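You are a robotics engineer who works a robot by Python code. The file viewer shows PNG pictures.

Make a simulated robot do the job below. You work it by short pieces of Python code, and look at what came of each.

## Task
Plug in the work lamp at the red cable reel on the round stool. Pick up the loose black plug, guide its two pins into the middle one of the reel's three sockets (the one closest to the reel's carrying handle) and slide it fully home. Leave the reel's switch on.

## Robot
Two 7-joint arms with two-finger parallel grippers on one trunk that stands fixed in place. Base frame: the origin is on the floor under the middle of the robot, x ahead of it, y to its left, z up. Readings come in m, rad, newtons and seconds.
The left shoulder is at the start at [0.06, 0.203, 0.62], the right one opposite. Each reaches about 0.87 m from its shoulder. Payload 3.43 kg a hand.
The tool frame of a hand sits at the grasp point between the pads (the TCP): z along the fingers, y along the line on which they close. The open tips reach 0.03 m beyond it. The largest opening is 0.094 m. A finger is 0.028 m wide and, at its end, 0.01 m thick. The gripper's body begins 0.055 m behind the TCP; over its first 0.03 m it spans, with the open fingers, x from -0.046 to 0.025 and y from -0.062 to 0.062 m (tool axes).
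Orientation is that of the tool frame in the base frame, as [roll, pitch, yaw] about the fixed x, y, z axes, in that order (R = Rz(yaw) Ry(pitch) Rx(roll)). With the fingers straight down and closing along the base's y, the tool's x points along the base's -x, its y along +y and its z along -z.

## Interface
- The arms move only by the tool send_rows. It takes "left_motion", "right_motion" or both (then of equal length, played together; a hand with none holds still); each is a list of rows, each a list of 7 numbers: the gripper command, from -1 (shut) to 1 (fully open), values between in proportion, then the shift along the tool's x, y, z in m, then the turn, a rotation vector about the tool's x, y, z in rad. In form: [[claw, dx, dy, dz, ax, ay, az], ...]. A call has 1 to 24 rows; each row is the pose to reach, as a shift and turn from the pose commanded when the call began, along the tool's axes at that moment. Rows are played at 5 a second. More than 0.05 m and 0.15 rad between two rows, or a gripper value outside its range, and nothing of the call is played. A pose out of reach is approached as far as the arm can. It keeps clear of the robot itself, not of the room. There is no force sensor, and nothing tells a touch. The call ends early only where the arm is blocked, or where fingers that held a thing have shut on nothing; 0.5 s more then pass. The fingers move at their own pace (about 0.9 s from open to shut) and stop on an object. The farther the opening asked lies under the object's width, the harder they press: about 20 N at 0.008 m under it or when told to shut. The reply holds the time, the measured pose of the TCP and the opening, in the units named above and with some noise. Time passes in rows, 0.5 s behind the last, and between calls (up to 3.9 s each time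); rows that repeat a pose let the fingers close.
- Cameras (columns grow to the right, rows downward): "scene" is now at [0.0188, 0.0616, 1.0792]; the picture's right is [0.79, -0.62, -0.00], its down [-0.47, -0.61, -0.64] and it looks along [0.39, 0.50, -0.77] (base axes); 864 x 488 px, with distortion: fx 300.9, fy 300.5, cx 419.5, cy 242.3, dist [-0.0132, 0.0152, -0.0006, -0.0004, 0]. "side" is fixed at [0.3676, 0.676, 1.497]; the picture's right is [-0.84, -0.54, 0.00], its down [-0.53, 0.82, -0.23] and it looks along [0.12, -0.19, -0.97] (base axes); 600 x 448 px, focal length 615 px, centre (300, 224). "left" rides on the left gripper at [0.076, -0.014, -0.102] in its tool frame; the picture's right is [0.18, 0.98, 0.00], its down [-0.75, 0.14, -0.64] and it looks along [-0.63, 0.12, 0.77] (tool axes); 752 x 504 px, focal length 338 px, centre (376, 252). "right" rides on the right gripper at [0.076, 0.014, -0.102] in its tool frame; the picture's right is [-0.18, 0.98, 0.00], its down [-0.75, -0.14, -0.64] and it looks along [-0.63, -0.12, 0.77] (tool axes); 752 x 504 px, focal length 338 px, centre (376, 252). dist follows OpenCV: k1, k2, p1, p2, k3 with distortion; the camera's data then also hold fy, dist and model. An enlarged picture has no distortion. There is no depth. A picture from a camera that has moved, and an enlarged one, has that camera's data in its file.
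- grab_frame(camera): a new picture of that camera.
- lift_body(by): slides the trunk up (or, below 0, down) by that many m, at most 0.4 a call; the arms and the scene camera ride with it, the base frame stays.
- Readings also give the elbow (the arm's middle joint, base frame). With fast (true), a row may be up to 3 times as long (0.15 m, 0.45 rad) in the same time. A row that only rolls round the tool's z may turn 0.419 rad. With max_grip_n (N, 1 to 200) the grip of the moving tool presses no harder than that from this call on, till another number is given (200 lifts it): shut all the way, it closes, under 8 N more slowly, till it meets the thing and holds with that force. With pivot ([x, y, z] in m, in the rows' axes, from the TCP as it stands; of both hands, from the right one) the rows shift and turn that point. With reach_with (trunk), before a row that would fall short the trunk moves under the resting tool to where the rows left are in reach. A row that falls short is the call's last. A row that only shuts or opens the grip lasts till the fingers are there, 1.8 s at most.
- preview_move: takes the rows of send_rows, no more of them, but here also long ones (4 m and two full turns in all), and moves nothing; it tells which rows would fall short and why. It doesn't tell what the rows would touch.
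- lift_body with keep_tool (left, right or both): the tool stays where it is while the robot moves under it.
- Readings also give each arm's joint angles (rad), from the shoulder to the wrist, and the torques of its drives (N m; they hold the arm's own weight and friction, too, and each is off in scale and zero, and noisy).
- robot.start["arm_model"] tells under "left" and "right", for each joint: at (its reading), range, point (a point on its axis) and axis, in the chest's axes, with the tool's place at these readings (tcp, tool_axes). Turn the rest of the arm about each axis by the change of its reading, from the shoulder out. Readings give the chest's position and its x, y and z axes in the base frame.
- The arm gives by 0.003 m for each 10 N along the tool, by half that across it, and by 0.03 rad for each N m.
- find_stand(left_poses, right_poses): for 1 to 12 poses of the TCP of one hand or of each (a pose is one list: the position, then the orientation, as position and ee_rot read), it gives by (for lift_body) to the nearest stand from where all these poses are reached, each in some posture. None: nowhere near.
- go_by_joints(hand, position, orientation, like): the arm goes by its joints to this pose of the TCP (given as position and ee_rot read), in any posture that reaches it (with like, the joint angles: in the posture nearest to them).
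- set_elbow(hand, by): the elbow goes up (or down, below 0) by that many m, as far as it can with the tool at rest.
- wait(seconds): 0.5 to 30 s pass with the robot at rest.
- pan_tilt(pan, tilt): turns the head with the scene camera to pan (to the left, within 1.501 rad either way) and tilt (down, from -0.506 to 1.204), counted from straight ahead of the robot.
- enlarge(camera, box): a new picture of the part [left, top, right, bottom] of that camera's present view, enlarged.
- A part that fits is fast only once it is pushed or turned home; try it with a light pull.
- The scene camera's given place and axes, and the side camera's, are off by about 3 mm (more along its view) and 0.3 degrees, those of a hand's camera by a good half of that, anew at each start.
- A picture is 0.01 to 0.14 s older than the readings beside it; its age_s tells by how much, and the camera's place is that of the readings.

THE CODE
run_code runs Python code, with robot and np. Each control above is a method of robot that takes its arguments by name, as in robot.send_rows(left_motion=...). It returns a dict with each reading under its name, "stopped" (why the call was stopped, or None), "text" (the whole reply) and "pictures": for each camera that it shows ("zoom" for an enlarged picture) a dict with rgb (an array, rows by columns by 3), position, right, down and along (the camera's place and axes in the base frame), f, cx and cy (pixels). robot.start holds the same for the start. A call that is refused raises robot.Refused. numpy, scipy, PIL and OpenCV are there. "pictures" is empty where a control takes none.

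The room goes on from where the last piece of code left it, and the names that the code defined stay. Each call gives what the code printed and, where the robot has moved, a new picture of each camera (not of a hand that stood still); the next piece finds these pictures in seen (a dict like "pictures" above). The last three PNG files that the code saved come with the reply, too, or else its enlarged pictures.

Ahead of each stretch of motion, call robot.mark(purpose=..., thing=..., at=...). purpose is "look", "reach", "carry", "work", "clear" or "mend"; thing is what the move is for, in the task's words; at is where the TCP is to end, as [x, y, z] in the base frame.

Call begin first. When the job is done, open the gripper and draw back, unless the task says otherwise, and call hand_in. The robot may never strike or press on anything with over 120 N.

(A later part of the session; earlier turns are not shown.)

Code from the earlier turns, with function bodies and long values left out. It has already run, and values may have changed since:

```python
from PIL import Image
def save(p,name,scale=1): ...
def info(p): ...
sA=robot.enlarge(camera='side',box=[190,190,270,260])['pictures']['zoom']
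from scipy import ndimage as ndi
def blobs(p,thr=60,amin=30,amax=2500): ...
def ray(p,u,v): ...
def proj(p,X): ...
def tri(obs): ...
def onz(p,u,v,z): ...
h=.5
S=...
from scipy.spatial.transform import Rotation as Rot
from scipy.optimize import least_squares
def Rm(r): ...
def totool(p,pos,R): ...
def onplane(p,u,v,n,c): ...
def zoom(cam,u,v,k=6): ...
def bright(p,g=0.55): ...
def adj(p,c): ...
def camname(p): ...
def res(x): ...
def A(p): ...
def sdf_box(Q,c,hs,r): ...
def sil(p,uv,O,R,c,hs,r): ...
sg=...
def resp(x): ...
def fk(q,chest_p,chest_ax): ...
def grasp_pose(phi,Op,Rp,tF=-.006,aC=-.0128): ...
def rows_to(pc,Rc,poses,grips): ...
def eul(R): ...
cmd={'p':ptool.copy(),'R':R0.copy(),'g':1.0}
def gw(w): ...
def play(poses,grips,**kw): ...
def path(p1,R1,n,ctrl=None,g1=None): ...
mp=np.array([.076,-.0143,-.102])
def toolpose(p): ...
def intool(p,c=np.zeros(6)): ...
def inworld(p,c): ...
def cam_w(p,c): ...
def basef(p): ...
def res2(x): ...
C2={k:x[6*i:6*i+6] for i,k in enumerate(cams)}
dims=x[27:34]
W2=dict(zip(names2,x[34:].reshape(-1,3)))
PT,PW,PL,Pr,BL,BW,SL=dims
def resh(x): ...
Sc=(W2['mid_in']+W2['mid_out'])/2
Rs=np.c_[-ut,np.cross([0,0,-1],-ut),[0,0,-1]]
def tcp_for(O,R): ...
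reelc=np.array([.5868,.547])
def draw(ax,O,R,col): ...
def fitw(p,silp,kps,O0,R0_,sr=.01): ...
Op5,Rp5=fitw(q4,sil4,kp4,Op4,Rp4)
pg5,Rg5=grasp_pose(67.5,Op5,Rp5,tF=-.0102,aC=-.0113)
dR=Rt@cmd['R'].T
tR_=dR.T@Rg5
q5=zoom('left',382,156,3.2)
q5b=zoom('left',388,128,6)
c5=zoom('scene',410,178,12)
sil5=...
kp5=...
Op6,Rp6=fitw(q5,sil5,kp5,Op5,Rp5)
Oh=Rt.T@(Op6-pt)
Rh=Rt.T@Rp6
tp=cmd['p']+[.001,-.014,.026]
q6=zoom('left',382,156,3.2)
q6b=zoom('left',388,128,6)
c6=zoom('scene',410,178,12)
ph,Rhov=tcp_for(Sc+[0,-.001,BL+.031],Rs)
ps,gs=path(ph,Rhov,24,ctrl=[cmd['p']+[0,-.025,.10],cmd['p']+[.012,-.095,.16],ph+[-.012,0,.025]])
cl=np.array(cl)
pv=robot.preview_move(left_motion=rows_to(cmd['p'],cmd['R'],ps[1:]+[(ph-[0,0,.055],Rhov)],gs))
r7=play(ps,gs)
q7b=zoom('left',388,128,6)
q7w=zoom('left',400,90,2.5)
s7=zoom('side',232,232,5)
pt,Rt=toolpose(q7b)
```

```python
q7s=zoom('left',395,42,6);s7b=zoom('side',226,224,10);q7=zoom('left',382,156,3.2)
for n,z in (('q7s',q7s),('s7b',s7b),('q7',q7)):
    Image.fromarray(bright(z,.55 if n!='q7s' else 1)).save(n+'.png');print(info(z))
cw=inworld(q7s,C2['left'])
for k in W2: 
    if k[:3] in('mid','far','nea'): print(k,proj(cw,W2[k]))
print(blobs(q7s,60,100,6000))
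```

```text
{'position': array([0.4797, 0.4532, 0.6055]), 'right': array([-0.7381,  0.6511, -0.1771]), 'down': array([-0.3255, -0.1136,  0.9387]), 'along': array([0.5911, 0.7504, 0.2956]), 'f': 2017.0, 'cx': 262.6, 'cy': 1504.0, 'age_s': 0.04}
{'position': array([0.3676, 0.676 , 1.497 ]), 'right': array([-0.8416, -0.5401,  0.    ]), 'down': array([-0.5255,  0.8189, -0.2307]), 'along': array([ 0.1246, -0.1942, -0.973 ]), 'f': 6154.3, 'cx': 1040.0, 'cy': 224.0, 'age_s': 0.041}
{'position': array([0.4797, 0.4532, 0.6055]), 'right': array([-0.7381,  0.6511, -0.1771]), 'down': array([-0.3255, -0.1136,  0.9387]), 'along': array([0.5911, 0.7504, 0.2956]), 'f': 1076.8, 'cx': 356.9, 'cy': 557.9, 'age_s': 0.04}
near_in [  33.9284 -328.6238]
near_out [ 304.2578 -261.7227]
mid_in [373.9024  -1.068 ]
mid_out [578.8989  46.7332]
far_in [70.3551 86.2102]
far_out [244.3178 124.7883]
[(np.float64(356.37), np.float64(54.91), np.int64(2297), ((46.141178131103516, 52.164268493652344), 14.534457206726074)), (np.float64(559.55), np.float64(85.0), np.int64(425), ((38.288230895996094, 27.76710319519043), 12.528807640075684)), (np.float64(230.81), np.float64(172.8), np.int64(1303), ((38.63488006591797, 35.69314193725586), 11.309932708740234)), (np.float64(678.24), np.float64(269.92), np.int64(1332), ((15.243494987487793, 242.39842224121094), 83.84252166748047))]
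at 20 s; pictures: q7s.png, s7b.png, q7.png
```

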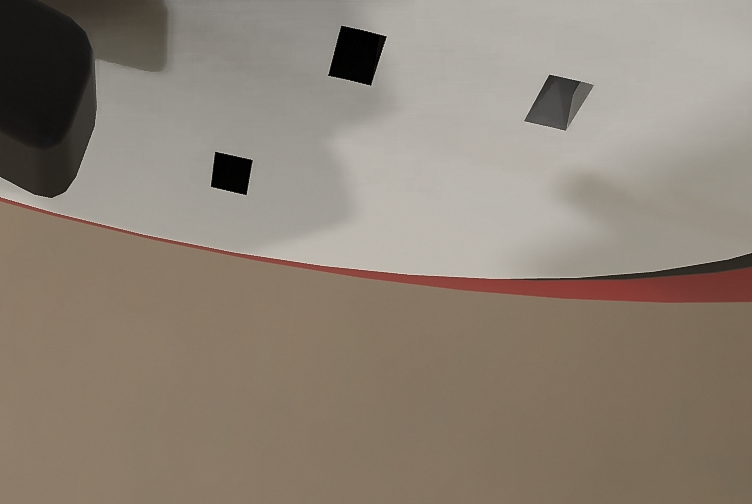

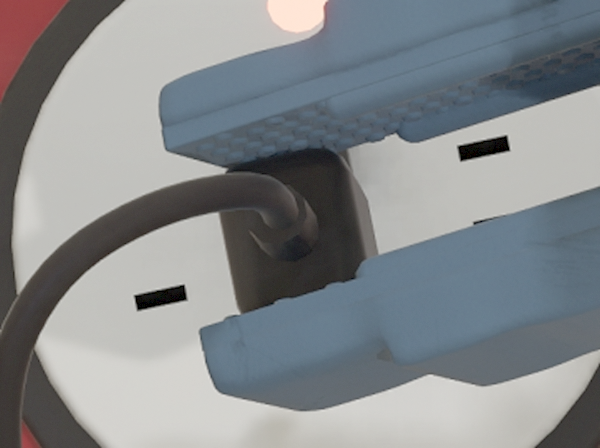

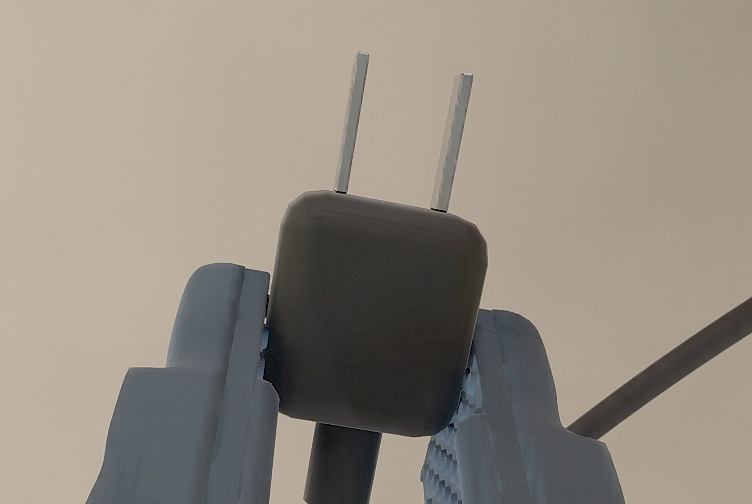

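```python
# slot layout from the side view, scaled to the 12.7 mm pitch
cS=adj(sA,C2['side']);L={k:onz(cS,o[0][1]+h,o[0][2]+h,.5585) for k,o in S.items()}
Sc0=(L['mid_in']+L['mid_out'])/2;pitch=np.mean([np.linalg.norm(L[a+'_in']-L[a+'_out']) for a in('near','mid','far')])
ut=(L['far_in']+L['far_out']-L['near_in']-L['near_out']);ut/=np.linalg.norm(ut);ur=np.array([ut[1],-ut[0],0]);Rs=np.c_[-ut,-ur,[0,0,-1]]
print(pitch,Sc0,np.linalg.det(Rs));print({k:(Rs.T@(v-Sc0)*1000).round(2) for k,v in L.items()})
SLOT={'mid_in':(0,-.00635),'mid_out':(0,.00635),'near_in':(.027,-.019-.00635),'near_out':(.027,-.019+.00635),'far_in':(-.027,-.019-.00635),'far_out':(-.027,-.019+.00635)}
def slotc(k,i=0,j=0,l=.0078,w=.0027): return np.array([SLOT[k][0]+i*l/2,SLOT[k][1]+j*w/2,0])
so7=[(q7s,'mid_in',[(341.5,26),(386.5,36.5),(373,85.5),(328.7,75.3)]),(q7s,'mid_out',[(549.8,74.7),(593.3,84.8),(566.3,130.5),(524.7,121)]),(q7s,'far_out',[(215.5,152),(252.7,160.3),(246.7,194.7),(211,186.7)])]
sil7=[(306,192),(326,189.5),(394,202),(455,214),(476,225),(487,243),(487,266),(474.5,322),(438,435),(417,437),(350,427),(296,418),(271.5,285),(281,224),(289,205)]
kp7=[(q7b,316.5,43.5,(1,1,1)),(q7b,512,83,(1,-1,1)),(q7b,273.5,307.5,(1,1,0)),(q7b,462,343.5,(1,-1,0)),(q7b,498,95,(-1,-1,1))]
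ss7=[(220,215),(226,250),(232,285),(236,302),(364,195),(370,222),(376,250)]
print(blobs(s7b,60,300,1200))
def fitall(ph_,so,hs,hsil,kps,sp,ssil,sslots,Oh,Rh):
    pt,Rt=toolpose(ph_)
    def un(x):
        Rt2=Rot.from_rotvec(x[3:6]).as_matrix()@Rt;pt2=pt+x[:3]
        return pt2,Rt2,Oh+x[6:9],Rh@Rot.from_rotvec(x[9:12]).as_matrix()
    def f(x):
        pt2,Rt2,O,R=un(x);r=list(x[:3]/.003)+list(x[3:6]/.004)+list(x[9:12]/.015)+list(x[12:14]/.001)+[x[14]/.0002,x[15]/.0002,x[16]/.0005]
        for p,k,uvs in so:
            for (i,j),uv in zip([(1,-1),(1,1),(-1,1),(-1,-1)],uvs):
                if uv is not None: r+=list((proj(intool(p,C2['left']),Rt2.T@(Sc0+Rs@slotc(k,i,j,.0078+x[14],.0027+x[15])-pt2))-uv)/.8)
        r+=list(sil(intool(hs,C2['left']),hsil,O,R,np.array([0,0,-PL/2]),[(PT+x[16])/2,PW/2,PL/2],Pr)/.0002)
        for p,u,v,(i,j,k) in kps: r+=list((proj(intool(p,C2['left']),O+R@[i*BW/2,sg*j*.00635,k*BL])-[u,v])/1.)
        c=C2['side'].copy();c[:2]+=x[12:14];cs=adj(sp,c)
        r+=list(sil(cs,ssil,pt2+Rt2@O,Rt2@R,np.array([0,0,-PL/2]),[(PT+x[16])/2,PW/2,PL/2],Pr)/.0003)
        for k,uv in sslots: r+=list((proj(cs,Sc0+Rs@slotc(k))-uv)/.6)
        return np.array(r)
    s=least_squares(f,np.zeros(17),x_scale=.001);print('cost',s.cost,len(s.fun),s.x)
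    pt2,Rt2,O,R=un(s.x)
    tip=Rs.T@(pt2+Rt2@(O+R@[0,0,BL])-Sc0);print('tip in socket frame mm',tip*1000,'rot',Rot.from_matrix(Rs.T@Rt2@R).as_rotvec())
    return pt2,Rt2,O,R
F7=fitall(q7s,so7,q7,sil7,kp7,s7b,ss7,[('far_in',(161,297.5)),('near_in',(483.7,148.5))][:0]+[('far_out',(161,297.5)),('near_in',(483.7,148.5))],Oh,Rh)
print([(k,proj(adj(s7b,C2['side']),Sc0+Rs@slotc(k))) for k in SLOT])
```

```text
0.012602985786870568 [0.5698 0.5635 0.5585] 1.0
{'near_in': array([ 26.97, -25.32,   0.  ]), 'near_out': array([ 26.97, -12.72,   0.  ]), 'mid_in': array([-0.02, -6.32,  0.  ]), 'mid_out': array([0.02, 6.32, 0.  ]), 'far_in': array([-26.99, -25.31,   0.  ]), 'far_out': array([-27.02, -12.73,   0.  ])}
[(np.float64(483.31), np.float64(148.0), np.int64(798), ((15.784524917602539, 50.91557312011719), 77.90524291992188)), (np.float64(160.36), np.float64(297.24), np.int64(805), ((15.914308547973633, 51.24510955810547), 78.11134338378906))]
cost 23.437837765888606 74 [-0.0014 -0.0003  0.0006 -0.0023  0.0048  0.0043 -0.0003 -0.0001  0.0007  0.007   0.0149 -0.003  -0.0001 -0.0001  0.0001  0.      0.0005]
tip in socket frame mm [  0.7545  -0.1684 -28.568 ] rot [ 0.0013  0.0181 -0.0025]
[('mid_in', array([338.9214, 299.9232])), ('mid_out', array([354.6035, 377.6796])), ('near_in', array([484.5678, 148.0079])), ('near_out', array([500.5921, 224.8579])), ('far_in', array([146.2333, 221.0092])), ('far_out', array([161.2916, 298.2904]))]
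at 20 s; pictures: none, as the robot has not moved
```

```python
def move_plug(F,tip_target,frac=1.0):
    """command pose that brings the pin tips to tip_target (socket frame), plug upright"""
    pt2,Rt2,O,R=F;tl=O+R@[0,0,BL]
    dR=Rot.from_rotvec(frac*Rot.from_matrix(Rs@(Rt2@R).T).as_rotvec()).as_matrix()
    d=Sc0+Rs@np.array(tip_target)-(pt2+Rt2@tl)
    Rn=dR@cmd['R'];return cmd['p']+cmd['R']@tl+d-Rn@tl,Rn
tp,tR_=move_plug(F7,[0,0,-.003],.7);print(tp-cmd['p'])
ps,gs=path(tp,tR_,6)
robot.mark(purpose='carry',thing='the black plug to the middle socket of the cable reel',at=list(map(float,tp)))
r8=play(ps,gs)
q8b=zoom('left',390,108,6);q8w=zoom('left',372,135,2.8);s8=zoom('side',228,229,9)
for n,z in (('q8b',q8b),('q8w',q8w),('s8',s8)):
    Image.fromarray(bright(z,1 if n=='q8b' else .6)).save(n+'.png');print(info(z))
pt,Rt=toolpose(q8b);print(pt-cmd['p'],Rot.from_matrix(Rt@cmd['R'].T).as_rotvec());print(blobs(s8,60,300,1200))
```

```text
[-0.      0.0002 -0.0258]
time: 21.4
left_position: [0.5575, 0.5497, 0.6119]
left_ee_rot: [-3.126, 1.198, -2.347]
left_grip_width: 0.0252
left_joint angles: [0.052, 0.335, -0.475, 1.981, -2.581, 0.613, 2.621]
left_joint torques: [-3.98, -10.73, 1.56, -6.78, -0.47, 1.2, 0.08]
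left_elbow: [0.2018, 0.3344, 0.9067]
right_position: [0.308, 0.0495, 0.8546]
right_ee_rot: [-3.14, -0.002, -3.139]
right_grip_width: 0.0941
right_joint angles: [-0.986, 0.314, 0.021, 1.326, -0.195, 1.798, 0.991]
right_joint torques: [-2.4, -8.62, 1.28, -6.52, -0.02, 0.01, 0.0]
right_elbow: [0.1351, -0.2023, 0.9562]
left joints allow a turn about the tool's z of: [6.109, -0.524]
trunk travel left (down, up): [-0.175, 0.075]
chest position: [0.0026, 0.0003, 0.6193]
chest axes: [[1.0, 0.0, -0.002], [0.0, 1.0, -0.0013], [0.002, 0.0013, 1.0]]
head pan, tilt: [0.906, 0.878]
stopped None
cmd [0.5571 0.5494 0.6114] meas-cmd [0.0004 0.0003 0.0005] rot [0.0037 0.0002 0.0012]
{'position': array([0.4799, 0.4531, 0.5774]), 'right': array([-0.7387,  0.6507, -0.176 ]), 'down': array([-0.3319, -0.1238,  0.9352]), 'along': array([0.5867, 0.7491, 0.3074]), 'f': 2017.0, 'cx': 292.4, 'cy': 1111.4, 'age_s': 0.044}
{'position': array([0.4799, 0.4531, 0.5774]), 'right': array([-0.7387,  0.6507, -0.176 ]), 'down': array([-0.3319, -0.1238,  0.9352]), 'along': array([0.5867, 0.7491, 0.3074]), 'f': 946.3, 'cx': 387.2, 'cy': 579.6, 'age_s': 0.044}
{'position': array([0.3676, 0.676 , 1.497 ]), 'right': array([-0.8416, -0.5401,  0.    ]), 'down': array([-0.5255,  0.8189, -0.2307]), 'along': array([ 0.1246, -0.1942, -0.973 ]), 'f': 5514.3, 'cx': 945.1, 'cy': 179.2, 'age_s': 0.045}
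[-0.0001  0.0002 -0.0006] [0.0044 0.0025 0.001 ]
[(np.float64(273.09), np.float64(55.51), np.int64(678), ((11.071889877319336, 70.59297180175781), 75.42578887939453)), (np.float64(460.15), np.float64(179.33), np.int64(660), ((14.45750904083252, 45.81703186035156), 77.90524291992188)), (np.float64(156.86), np.float64(245.0), np.int64(654), ((14.247979164123535, 46.02656173706055), 77.90524291992188))]
at 21 s; pictures: scene, left, side, q8b.png, q8w.png, s8.png
```

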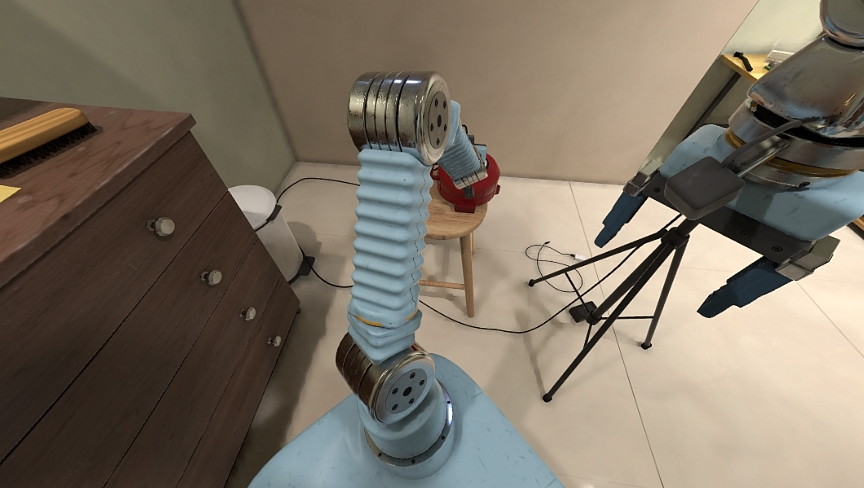

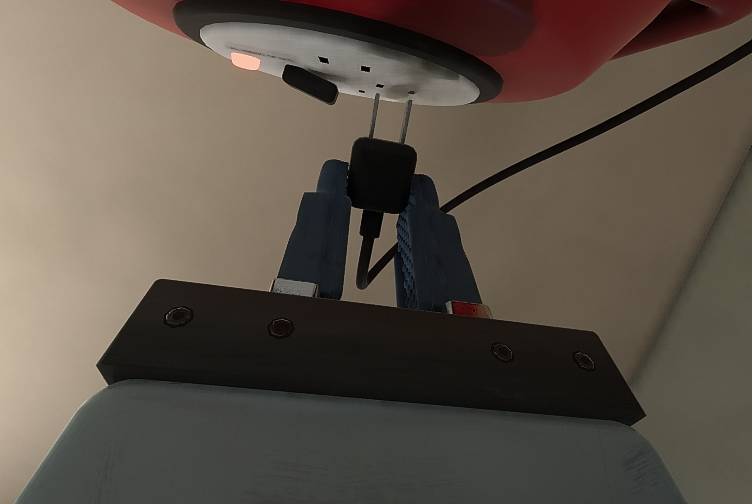

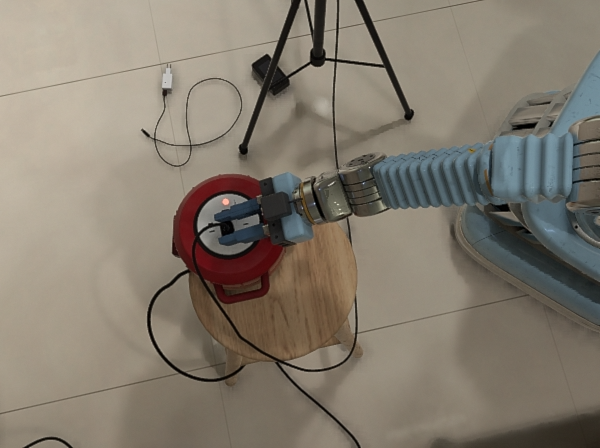

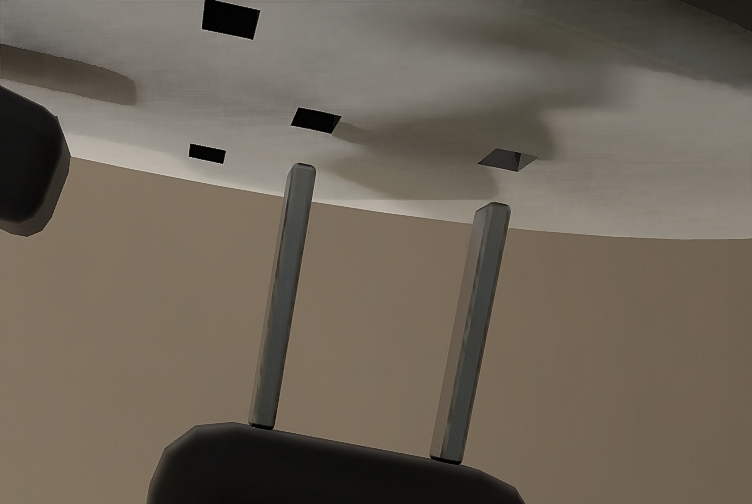

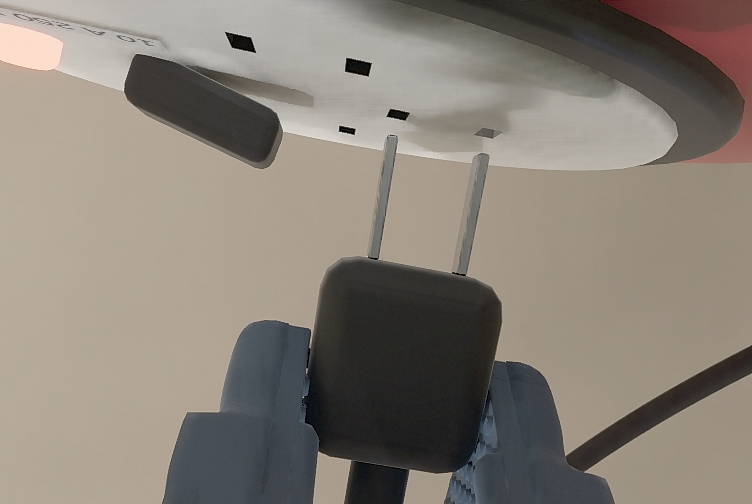

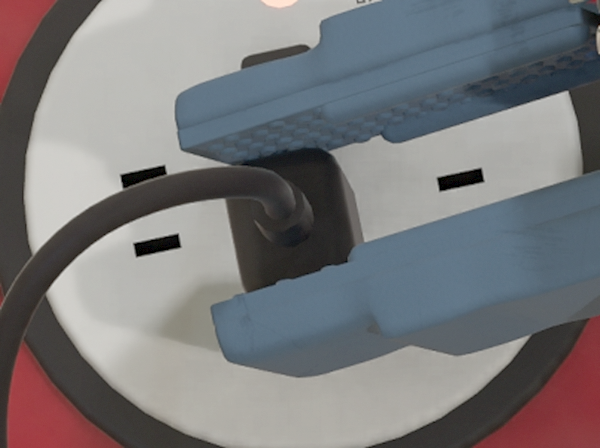

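```python
q8c=zoom('left',335,85,6);Image.fromarray(bright(q8c,.7)).save('q8c.png');print(info(q8c));print(blobs(q8c,25,200,4000))
def quad(p,uvs,n=9,rng=5):
    """refine a dark quadrilateral's corners by its edges"""
    g=ndi.gaussian_filter(np.asarray(p['rgb']).astype(float).mean(2),.8);uv=np.array(uvs,float);c=uv.mean(0);Ls=[]
    for a,b in zip(uv,np.roll(uv,-1,0)):
        d=(b-a)/np.linalg.norm(b-a);nn=np.array([-d[1],d[0]]);nn*=np.sign(nn@((a+b)/2-c));Q=[]
        for t in np.linspace(.2,.8,n): Q.append(edge(g,a+(b-a)*t,nn,rng))
        Q=np.array(Q);m=Q.mean(0);dd=np.linalg.svd(Q-m)[2][0];nn=np.array([-dd[1],dd[0]]);Ls.append((nn,nn@m))
    return [tuple(np.linalg.solve(np.array([Ls[i-1][0],Ls[i][0]]),[Ls[i-1][1],Ls[i][1]])) for i in range(4)]
def edge(g,q,nn,rng=5):
    s=np.arange(-rng,rng+.01,.1);pp=np.asarray(q)+s[:,None]*nn
    v=ndi.map_coordinates(g,[pp[:,1]-.5,pp[:,0]-.5],order=3,mode='nearest');gr=np.gradient(v);w=np.maximum(gr-.5*gr.max(),0)
    return np.asarray(q)+nn*(w@s)/w.sum()
so8=[(q8b,'mid_in',quad(q8b,[(298.5,107),(341.5,116),(332.5,133.5),(291,124.5)])),(q8b,'mid_out',quad(q8b,[(496,148.5),(537.5,157),(517,171.5),(477.5,163)])),(q8b,'far_out',quad(q8b,[(190.5,143.5),(225.5,151),(223.5,163.5),(189,156)]))]
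print(np.array([s[2] for s in so8]))
g=ndi.gaussian_filter(np.asarray(s8['rgb']).astype(float).mean(2),.8)
ss8=[edge(g,q,np.array([-.985,.17])) for q in[(229,215),(233,240),(237,262),(241,282)]]+[edge(g,q,np.array([.975,-.22])) for q in[(354,197),(359,218),(363,238)]];print(np.array(ss8))
PITCH=.01262
SLOT={'mid_in':(0,-PITCH/2),'mid_out':(0,PITCH/2),'near_in':(.027,-.01902-PITCH/2),'near_out':(.027,-.01902+PITCH/2),'far_in':(-.027,-.01902-PITCH/2),'far_out':(-.027,-.01902+PITCH/2)}
k_=PITCH/.0127;sg=-k_;PT,PW,PL,Pr,BL,BW,SL=dims*k_;PT=.020
def conv(a,b,uv): return tuple((np.array(uv)-[a['cx'],a['cy']])/a['f']*b['f']+[b['cx'],b['cy']])
kp8=[(q8b,304.8,163.3,(1,1,1)),(q8b,499.8,202.8,(1,-1,1)),(q8b,261.5,427,(1,1,0)),(q8b,450,463,(1,-1,0)),(q8b,486,214.5,(-1,-1,1))]
sil8=[conv(q7,q8w,uv) for uv in sil7]
so8+=[(q8c,'near_in',quad(q8c,[conv(q8w,q8c,uv) for uv in[(224.5,32),(249,37),(255.5,52.5),(231.5,47.5)]])),(q8c,'near_out',quad(q8c,[conv(q8w,q8c,uv) for uv in[(346.5,57.7),(372,63),(369,76.3),(345,71.3)]]))]
F8=fitall(q8b,so8,q8w,sil8,kp8,s8,ss8,[('far_out',(157.36,245.5)),('near_in',(460.65,179.83))],F7[2],F7[3])
pt2,Rt2,O,R=F8
for nm,p,uv,xx in(('switch top near',q8w,(262,163),.0065),('switch top far',q8w,(263,168),-.0045),('switch side',q8w,(281,122),.005),('finger corner in',q8w,(310,329),-.004),('finger corner out',q8w,(268,320),-.004),('finger outer',q8w,(232,350),-.002)):
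    o,d=ray(intool(p,C2['left']),*uv);o=Rs.T@(pt2+Rt2@o-Sc0);d=Rs.T@Rt2@d;print(nm,(o+d*(xx-o[0])/d[0])*1000)
print('face',Rs.T@(pt2+Rt2@O-Sc0)*1000)
```

```text
{'position': array([0.4799, 0.4531, 0.5774]), 'right': array([-0.7387,  0.6507, -0.176 ]), 'down': array([-0.3319, -0.1238,  0.9352]), 'along': array([0.5867, 0.7491, 0.3074]), 'f': 2017.0, 'cx': 620.7, 'cy': 1248.7, 'age_s': 0.044}
[(np.float64(711.31), np.float64(15.39), np.int64(2834), ((46.99999237060547, 119.99998474121094), 90.0)), (np.float64(308.45), np.float64(103.28), np.int64(1686), ((72.99710083007812, 30.261798858642578), 12.528807640075684)), (np.float64(557.75), np.float64(155.88), np.int64(1614), ((55.72030258178711, 30.062856674194336), 11.768289566040039)), (np.float64(228.48), np.float64(165.43), np.int64(756), ((72.89581298828125, 16.994115829467773), 26.56505012512207)), (np.float64(643.31), np.float64(257.22), np.int64(796), ((46.39297866821289, 18.96410369873047), 11.592175483703613)), (np.float64(534.8), np.float64(290.45), np.int64(458), ((35.497013092041016, 12.943663597106934), 11.309932708740234))]
[[[298.6332 107.2575]
  [341.8414 116.1208]
  [331.2385 133.4381]
  [290.8011 125.0792]]

 [[496.4106 148.305 ]
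  [540.0229 156.6309]
  [517.5751 171.6083]
  [477.0612 163.8441]]

 [[190.4495 143.6555]
  [225.8742 150.698 ]
  [223.0678 163.9116]
  [188.572  156.5312]]]
[[228.3345 215.1149]
 [233.0896 239.9845]
 [237.4622 261.9202]
 [241.7429 281.8718]
 [355.1899 196.7315]
 [359.5088 217.8852]
 [363.6962 237.8429]]
cost 3462.2762383922804 90 [-0.0005  0.0002  0.0012 -0.0018  0.003   0.0018  0.0002 -0.0001 -0.0006 -0.0012  0.0013 -0.0045  0.0043 -0.0044  0.0001  0.      0.0008]
tip in socket frame mm [ 0.137  -0.3774 -3.0338] rot [-0.0009  0.0057 -0.0073]
switch top near [  6.5    -23.0813  -9.7443]
switch top far [ -4.5    -23.6605  -9.553 ]
switch side [  5.     -21.4236  -4.3232]
finger corner in [ -4.     -13.8566 -30.1705]
finger corner out [ -4.     -20.1441 -29.9523]
finger outer [ -2.     -24.6518 -34.9303]
face [  0.0481  -0.3907 -18.724 ]
at 21 s; pictures: q8c.png
```

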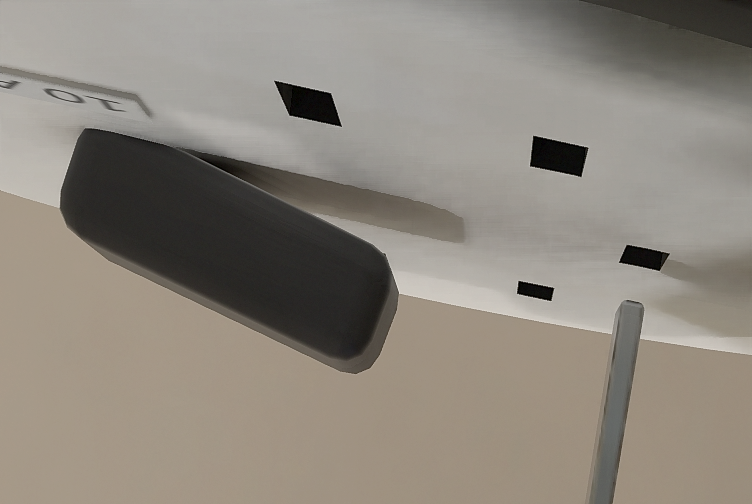

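```python
F8=fitall(q8b,so8,q8w,sil8,kp8,s8,ss8,[('far_out',(157.36,245.5)),('near_out',(460.65,179.83))],F7[2],F7[3])
print('hand camera alone');_=fitall(q8b,so8,q8w,sil8,kp8,s8,[],[('far_out',(157.36,245.5)),('near_out',(460.65,179.83))],F7[2],F7[3])
pt2,Rt2,O,R=F8
for nm,p,uv,xx in(('switch top near',q8c,(343,360),.0045),('switch top far',q8c,(354,373),-.0045),('switch side',q8c,(398,293),-.0045),('finger corner in',q8w,(310,329),-.004),('finger corner out',q8w,(268,320),-.004),('finger outer',q8w,(232,350),-.002)):
    o,d=ray(intool(p,C2['left']),*uv);o=Rs.T@(pt2+Rt2@o-Sc0);d=Rs.T@Rt2@d;print(nm,(o+d*(xx-o[0])/d[0])*1000)
print('face',Rs.T@(pt2+Rt2@O-Sc0)*1000)
```

```text
cost 15.795872640254954 90 [-0.0005  0.0002  0.0012 -0.0019  0.0029  0.0019  0.0002 -0.     -0.0005  0.0002  0.0052 -0.0034 -0.0001 -0.0001  0.0001  0.      0.0002]
tip in socket frame mm [ 0.1074 -0.3787 -3.025 ] rot [ 0.0007  0.0095 -0.0063]
hand camera alone
cost 10.294425313006744 83 [-0.0007  0.0001  0.0013 -0.0021  0.0028  0.0015  0.0004 -0.0001 -0.0013 -0.0007 -0.0048  0.0005 -0.0001 -0.0001  0.0002  0.     -0.0001]
tip in socket frame mm [ 0.9352 -0.4549 -3.1048] rot [ 0.0001 -0.0005 -0.002 ]
switch top near [  4.5    -23.8856  -9.6754]
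switch top far [ -4.5    -23.7697  -9.6731]
switch side [ -4.5    -21.5924  -4.3696]
finger corner in [ -4.     -13.8504 -30.1639]
finger corner out [ -4.     -20.1364 -29.9466]
finger outer [ -2.     -24.6425 -34.924 ]
face [ -0.0409  -0.3677 -18.7147]
at 21 s; pictures: none, as the robot has not moved
```

```python
base=cmd['p']+Rs@np.array([-.0003,.0004,0]);Rins=cmd['R'].copy()
ps=[(base-[0,0,d],Rins) for d in(.0006,.0017,.003,.0045,.0062,.0077,.0085)]
robot.mark(purpose='work',thing='the black plug into the middle socket of the cable reel',at=list(map(float,base-[0,0,.0187])))
r9=play(ps,[-1.]*len(ps))
def shots(tag):
    a=zoom('left',390,108,6);b=zoom('left',372,135,2.8);c=zoom('side',228,229,9)
    for n,z in (('a',a),('b',b),('c',c)): Image.fromarray(bright(z,.6)).save(tag+n+'.png')
    pt,Rt=toolpose(a);print('cam-cmd',pt-cmd['p'],Rot.from_matrix(Rt@cmd['R'].T).as_rotvec());print(blobs(c,60,300,1200))
    return a,b,c
T9=shots('t9')
```

```text
time: 23.1
left_position: [0.5573, 0.551, 0.6043]
left_ee_rot: [-3.118, 1.201, -2.339]
left_grip_width: 0.0252
left_joint angles: [0.073, 0.349, -0.461, 1.986, -2.613, 0.628, 2.658]
left_joint torques: [-1.98, -9.68, 0.33, -4.78, 0.05, 0.72, -0.03]
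left_elbow: [0.2082, 0.3356, 0.9042]
right_position: [0.308, 0.0493, 0.8546]
right_ee_rot: [-3.14, -0.002, -3.139]
right_grip_width: 0.0941
right_joint angles: [-0.986, 0.314, 0.021, 1.326, -0.195, 1.798, 0.991]
right_joint torques: [-2.32, -8.2, 1.34, -6.8, -0.03, 0.04, 0.02]
right_elbow: [0.1351, -0.2023, 0.9562]
left joints allow a turn about the tool's z of: [6.109, -0.524]
trunk travel left (down, up): [-0.175, 0.075]
chest position: [0.0018, 0.0008, 0.6195]
chest axes: [[1.0, -0.0001, -0.0018], [0.0001, 1.0, -0.001], [0.0018, 0.001, 1.0]]
head pan, tilt: [0.906, 0.878]
stopped None
cmd [0.557  0.5499 0.6029] meas-cmd [0.0003 0.0011 0.0014] rot [ 0.0038 -0.004   0.0018]
cam-cmd [-0.0006 -0.0006  0.0005] [ 0.0032 -0.004   0.0006]
[(np.float64(143.74), np.float64(176.57), np.int64(645), ((14.247979164123535, 45.677345275878906), 77.90524291992188)), (np.float64(460.1), np.float64(179.58), np.int64(666), ((14.52529525756836, 45.79914474487305), 78.02386474609375)), (np.float64(157.09), np.float64(245.19), np.int64(644), ((14.247980117797852, 45.74718475341797), 77.90524291992188))]
at 23 s; pictures: scene, left, side, t9a.png, t9b.png, t9c.png
```

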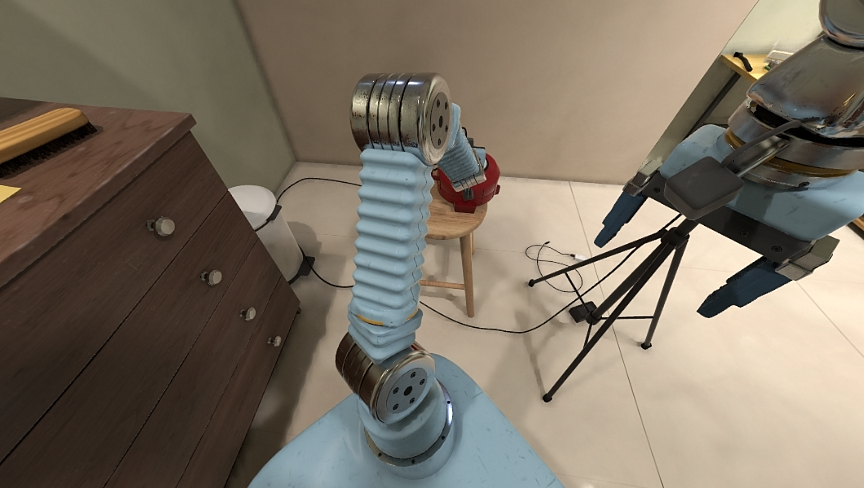

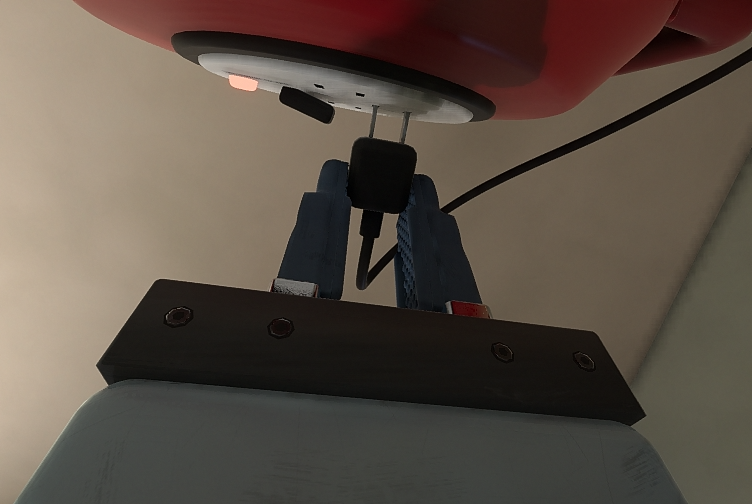

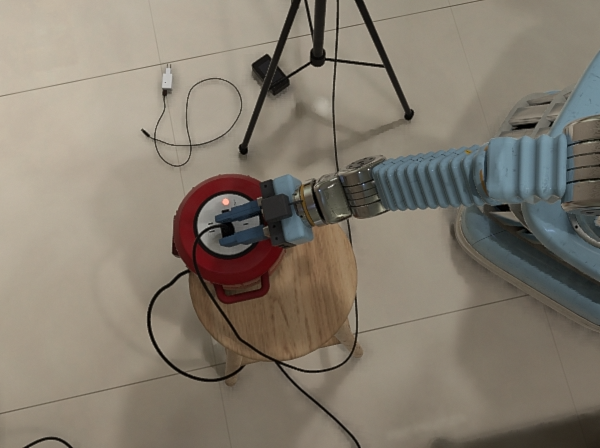

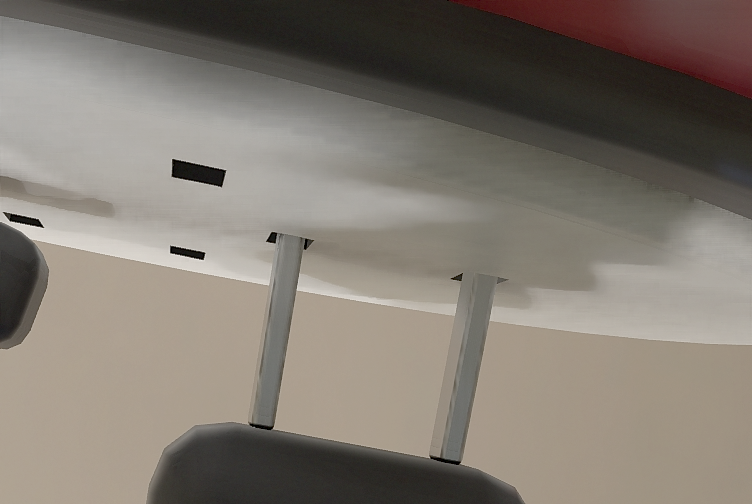

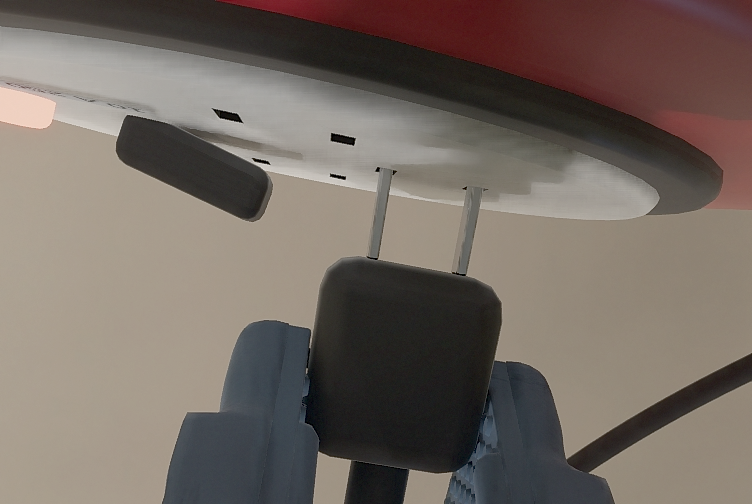

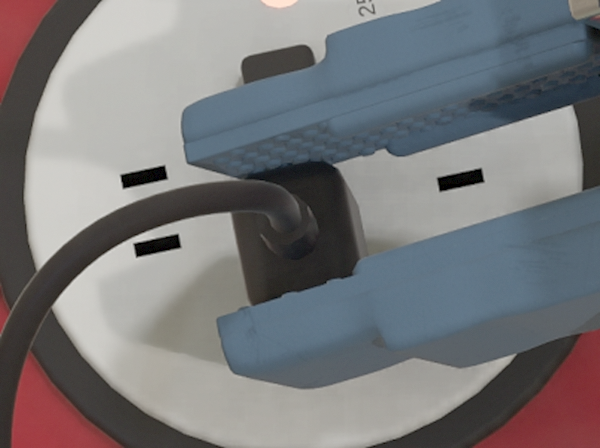

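```python
def jac(r):
    q=np.array(r['left_joint angles']);J=np.zeros((6,7));a=(r['chest position'],r['chest axes'])
    p,R,_=fk(q,*a);tl=F8[2]
    for i in range(7):
        q2_=q.copy();q2_[i]+=1e-5;p2,R2,_=fk(q2_,*a);J[:3,i]=(p2+R2@tl-p-R@tl)/1e-5;J[3:,i]=Rot.from_matrix(R2@np.linalg.inv(R)).as_rotvec()/1e-5
    return J
def force(r,ref=None):
    ref=ref or r8
    dt=np.array(r['left_joint torques'])-ref['left_joint torques'];J=jac(r);w=1/np.array([.3,.3,.2,.25,.06,.06,.04])
    F=np.linalg.lstsq(J[:3].T*w[:,None],dt*w,rcond=None)[0];print('force on socket (socket frame)',Rs.T@F,'resid',dt-J[:3].T@F)
force(r9)
for rr in(r7,r8,r9): 
    p,R_,_=fk(rr['left_joint angles'],rr['chest position'],rr['chest axes']);print(Rs.T@(p+R_@F8[2]-Sc0)*1000)
a,b,c=T9
so9=[(a,'near_out',quad(a,[(173,159),(226,169.5),(223,186.5),(172,176.5)])),(a,'far_out',quad(a,[(171,246),(205,253),(204,260),(170,253)],rng=3)),(b,'near_in',quad(b,[(212.5,109),(237,114),(244,123),(220,118)],rng=2.5))]
g=ndi.gaussian_filter(np.asarray(c['rgb']).astype(float).mean(2),.8)
ss9=[edge(g,q,np.array([-.985,.17])) for q in[(234,228),(238,250),(242,272),(246,293)]]+[edge(g,q,np.array([.975,-.22])) for q in[(358,208),(363,230),(367,250)]]
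F9=fitall(a,so9,b,sil8,[(a,)+k[1:] for k in kp8],c,ss9,[('far_out',(157.6,245.7)),('near_out',(460.6,180.1)),('far_in',(144.24,177.07))],F8[2],F8[3])
```

```text
force on socket (socket frame) [2.5969 2.6526 2.7451] resid [ 0.1959 -0.0448  0.1547 -0.0919  0.0148 -0.0089 -0.0434]
[  0.4051  -3.0709 -46.6146]
[ -0.3019  -2.8155 -20.5534]
[ -0.4751  -2.3155 -13.6499]
cost 11.96908135207119 76 [ 0.      0.0013  0.0013 -0.0008  0.0037  0.0006  0.0001 -0.     -0.0003 -0.0004 -0.003   0.0007 -0.     -0.0001 -0.     -0.      0.0002]
tip in socket frame mm [-0.359  -0.0331  4.2813] rot [ 0.0044  0.0026 -0.0038]
at 23 s; pictures: none, as the robot has not moved
```

```python
base=base+Rs@np.array([-.0002,-.0002,0])
ps=[(base-[0,0,d],Rins) for d in(.0095,.0112,.013,.0148,.0166,.018,.0187)]
robot.mark(purpose='work',thing='the black plug into the middle socket of the cable reel',at=list(map(float,base-[0,0,.0187])))
r10=play(ps,[-1.]*len(ps));force(r10)
T10=shots('t10')
```

```text
time: 24.6
left_position: [0.5578, 0.5491, 0.5975]
left_ee_rot: [-3.123, 1.208, -2.342]
left_grip_width: 0.0252
left_joint angles: [0.131, 0.36, -0.4, 1.991, -2.621, 0.661, 2.658]
left_joint torques: [-1.75, -6.61, 0.83, -2.09, 0.27, -0.64, 0.06]
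left_elbow: [0.2087, 0.3414, 0.8987]
right_position: [0.3078, 0.0491, 0.8546]
right_ee_rot: [-3.14, -0.002, -3.139]
right_grip_width: 0.0941
right_joint angles: [-0.986, 0.314, 0.021, 1.328, -0.195, 1.796, 0.991]
right_joint torques: [-2.39, -8.24, 1.26, -6.6, -0.02, 0.0, -0.01]
right_elbow: [0.1351, -0.2023, 0.9562]
left joints allow a turn about the tool's z of: [6.109, -0.524]
trunk travel left (down, up): [-0.175, 0.075]
chest position: [0.0015, 0.0006, 0.6199]
chest axes: [[1.0, 0.0, -0.0012], [0.0, 1.0, -0.0005], [0.0012, 0.0005, 1.0]]
head pan, tilt: [0.906, 0.878]
stopped None
cmd [0.5573 0.5499 0.5927] meas-cmd [ 0.0005 -0.0008  0.0048] rot [ 0.0101 -0.0076  0.0035]
force on socket (socket frame) [3.8134 1.2006 8.3781] resid [ 0.3963 -0.3455  0.084  -0.1113 -0.0165 -0.0461  0.0101]
cam-cmd [-0.001  -0.0007  0.0053] [ 0.0106 -0.0053  0.0017]
[(np.float64(143.74), np.float64(176.54), np.int64(643), ((14.247979164123535, 45.677345275878906), 77.90524291992188)), (np.float64(460.1), np.float64(179.57), np.int64(668), ((14.52529525756836, 45.88808059692383), 78.02386474609375))]
at 25 s; pictures: scene, left, side, t10a.png, t10b.png, t10c.png
```

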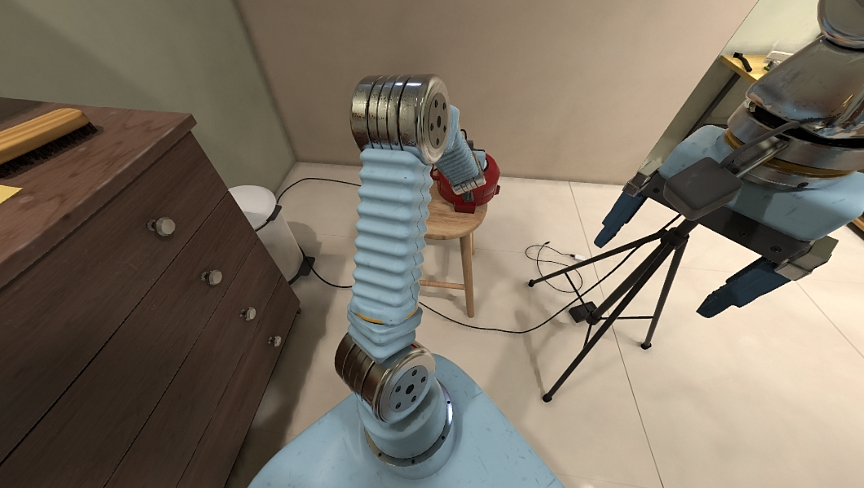

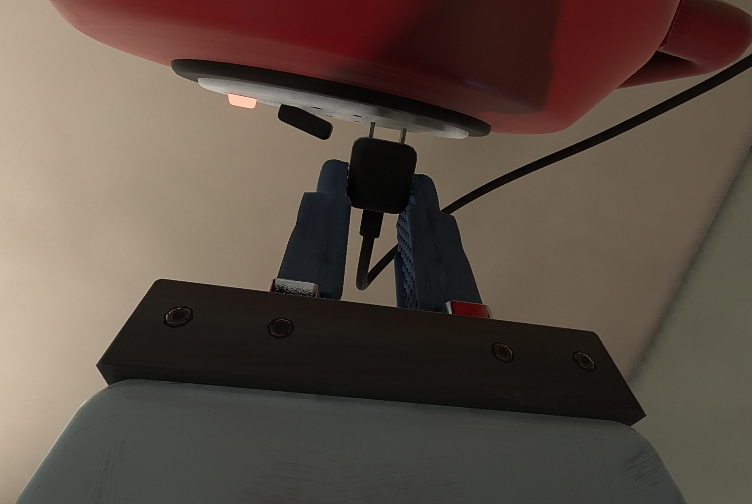

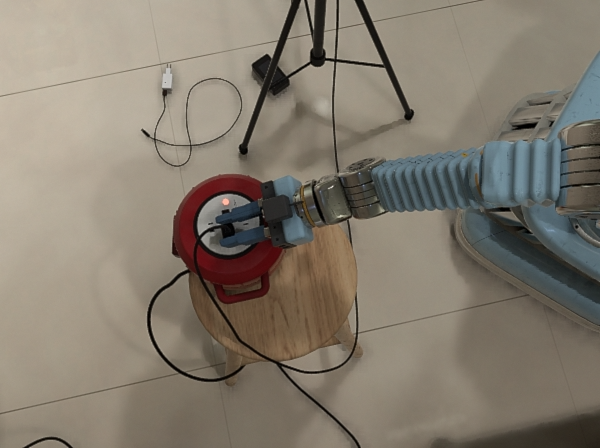

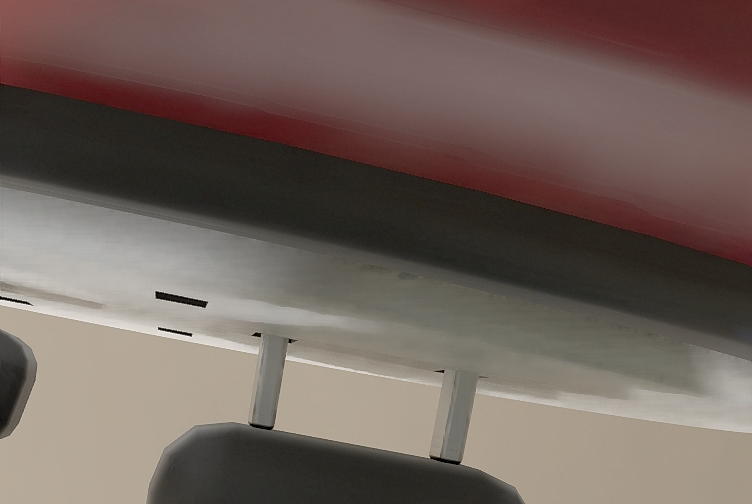

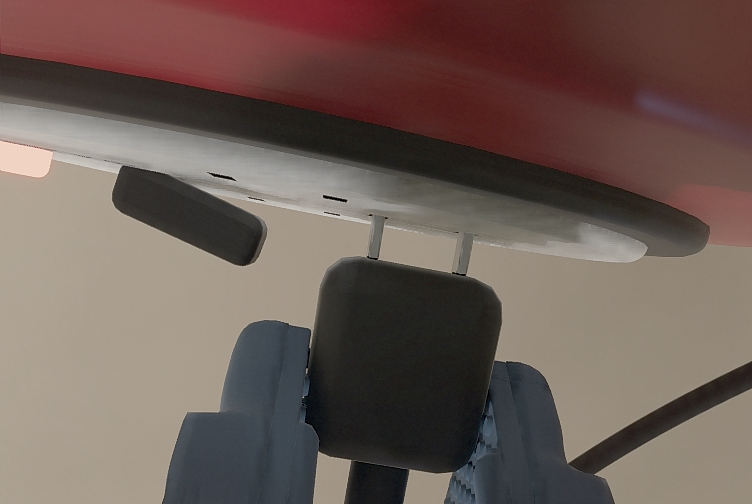

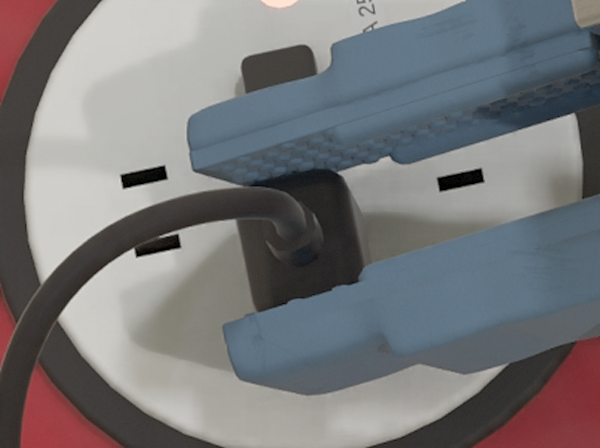

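```python
tp=cmd['p']+Rs@np.array([-.0009,-.0002,.008])
ps,gs=path(tp,Rins,6)
robot.mark(purpose='work',thing='the black plug fully home in the middle socket',at=list(map(float,base-[0,0,.0187])))
r11=play(ps,gs);force(r11)
def shots(tag):
    a=zoom('left',368,145,6);b=zoom('left',372,135,2.8);c=zoom('side',228,229,9)
    for n,z in (('a',a),('b',b),('c',c)): Image.fromarray(bright(z,.6)).save(tag+n+'.png')
    pt,Rt=toolpose(a);print('cam-cmd',pt-cmd['p'],Rot.from_matrix(Rt@cmd['R'].T).as_rotvec());print(blobs(c,60,300,1200))
    return a,b,c
T11=shots('t11')
```

```text
time: 25.9
left_position: [0.5571, 0.55, 0.5917]
left_ee_rot: [-3.126, 1.213, -2.343]
left_grip_width: 0.0252
left_joint angles: [0.143, 0.375, -0.393, 1.991, -2.641, 0.679, 2.679]
left_joint torques: [-1.2, -4.53, 0.89, -0.21, 0.5, -1.58, 0.11]
left_elbow: [0.2118, 0.338, 0.8969]
right_position: [0.3077, 0.0489, 0.8547]
right_ee_rot: [-3.14, -0.002, -3.139]
right_grip_width: 0.0941
right_joint angles: [-0.986, 0.316, 0.021, 1.326, -0.195, 1.796, 0.991]
right_joint torques: [-2.49, -8.63, 1.28, -6.22, 0.01, 0.01, 0.02]
right_elbow: [0.1351, -0.2023, 0.9562]
left joints allow a turn about the tool's z of: [6.109, -0.524]
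trunk travel left (down, up): [-0.175, 0.075]
chest position: [0.0015, -0.0006, 0.6202]
chest axes: [[1.0, 0.0, -0.0008], [0.0, 1.0, -0.0002], [0.0008, 0.0002, 1.0]]
head pan, tilt: [0.906, 0.878]
stopped None
cmd [0.5581 0.5504 0.5847] meas-cmd [-0.001  -0.0004  0.007 ] rot [ 0.0144 -0.0103  0.0053]
force on socket (socket frame) [ 4.778   0.874  12.3741] resid [ 0.5154 -0.567   0.078  -0.1954 -0.011  -0.0745  0.0513]
cam-cmd [ 0.0001 -0.0015  0.0068] [ 0.0135 -0.0106  0.0034]
[(np.float64(143.61), np.float64(176.61), np.int64(647), ((14.247979164123535, 45.886871337890625), 77.90524291992188)), (np.float64(460.0), np.float64(179.66), np.int64(683), ((14.9682035446167, 46.09772491455078), 77.47119140625))]
at 26 s; pictures: scene, left, side, t11a.png, t11b.png, t11c.png
```

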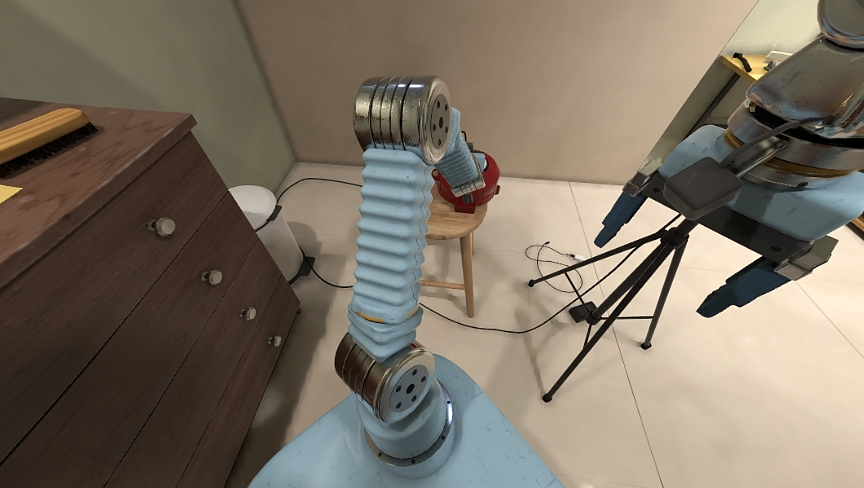

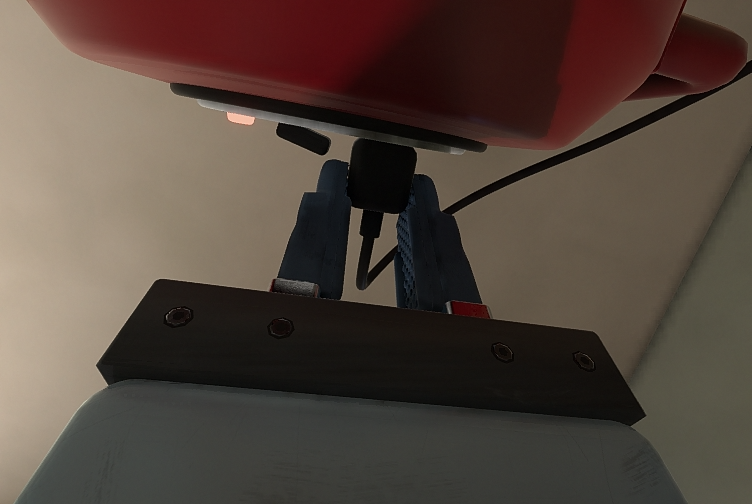

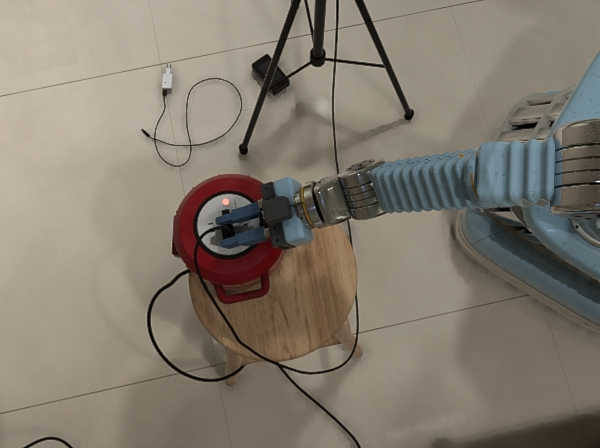

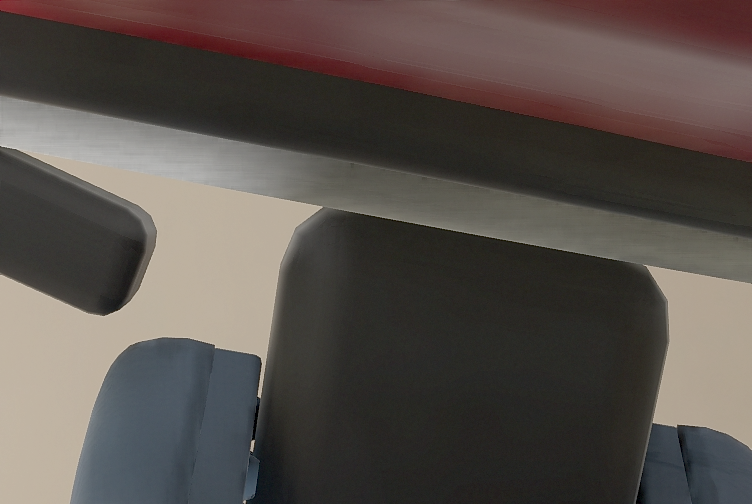

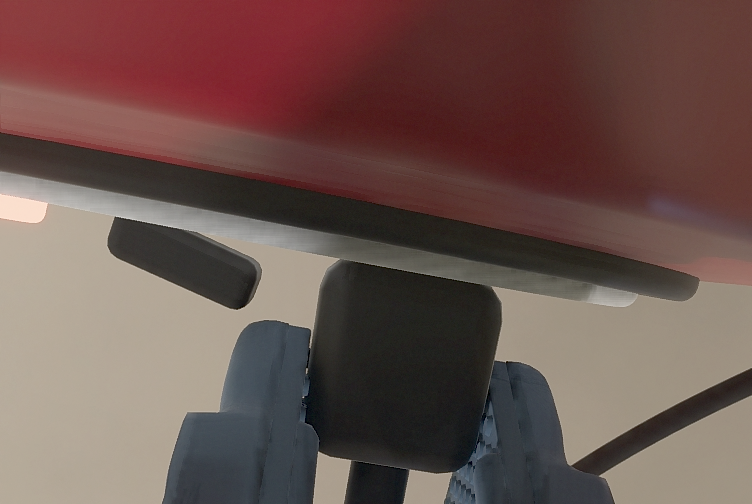

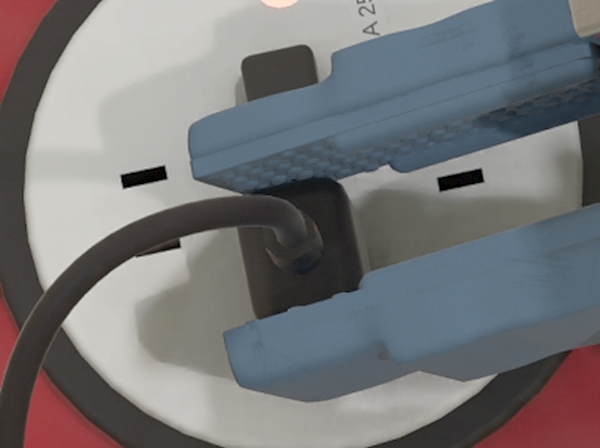

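```python
def gap(a,uv0,F=F9):
    g=ndi.gaussian_filter(np.asarray(a['rgb']).astype(float).mean(2),.8)
    uv=edge(g,uv0,np.array([-.19,.98]),8)
    Rt_=Rot.from_rotvec([-.0013,.0033,.0012]).as_matrix()@toolpose(a)[1]
    o,d=ray(intool(a,C2['left']),*uv);o=Rs.T@Rt_@(o-F[2]);d=Rs.T@Rt_@d
    return uv,[(o+d*(xx-o[0])/d[0])*1000 for xx in(-.0045,.0045)],o*1000,Rot.from_matrix(Rs.T@Rt_@F[3]).as_rotvec()
print(gap(q8c,(354,373)));print(gap(T10[1],(247,266)));print(gap(T11[0],(104,315)))
# has the plug slipped in the grip?
for p in(q8w,T11[1]):
    g=ndi.gaussian_filter(np.asarray(p['rgb']).astype(float).mean(2),.8);print(edge(g,(430,471),np.array([-.19,.98])),edge(g,(497,296),np.array([.8,-.6])),edge(g,(323,279),np.array([-.9,-.43])))
```

```text
(array([353.83  , 373.8767]), [array([ -4.5   , -23.3426,   9.0043]), array([  4.5   , -22.6865,   8.3923])], array([141.1567, -12.7238,  -0.9001]), array([-0.0004,  0.0063, -0.0048]))
(array([247.1689, 265.129 ]), [array([ -4.5   , -23.7415,  -4.1671]), array([  4.5   , -23.0671,  -3.8798])], array([141.1494, -12.8269,   0.4817]), array([ 0.0007, -0.0036, -0.0056]))
(array([103.8253, 315.9013]), [array([ -4.5   , -24.3606, -10.7169]), array([  4.5   , -23.6624,  -9.9754])], array([141.1227, -13.064 ,   1.2809]), array([ 0.0025, -0.0094, -0.0073]))
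[429.6891 472.6037] [497.0717 295.9463] [323.1235 279.059 ]
[429.6861 472.6188] [496.9772 296.0171] [322.8502 278.9284]
at 26 s; pictures: none, as the robot has not moved
```

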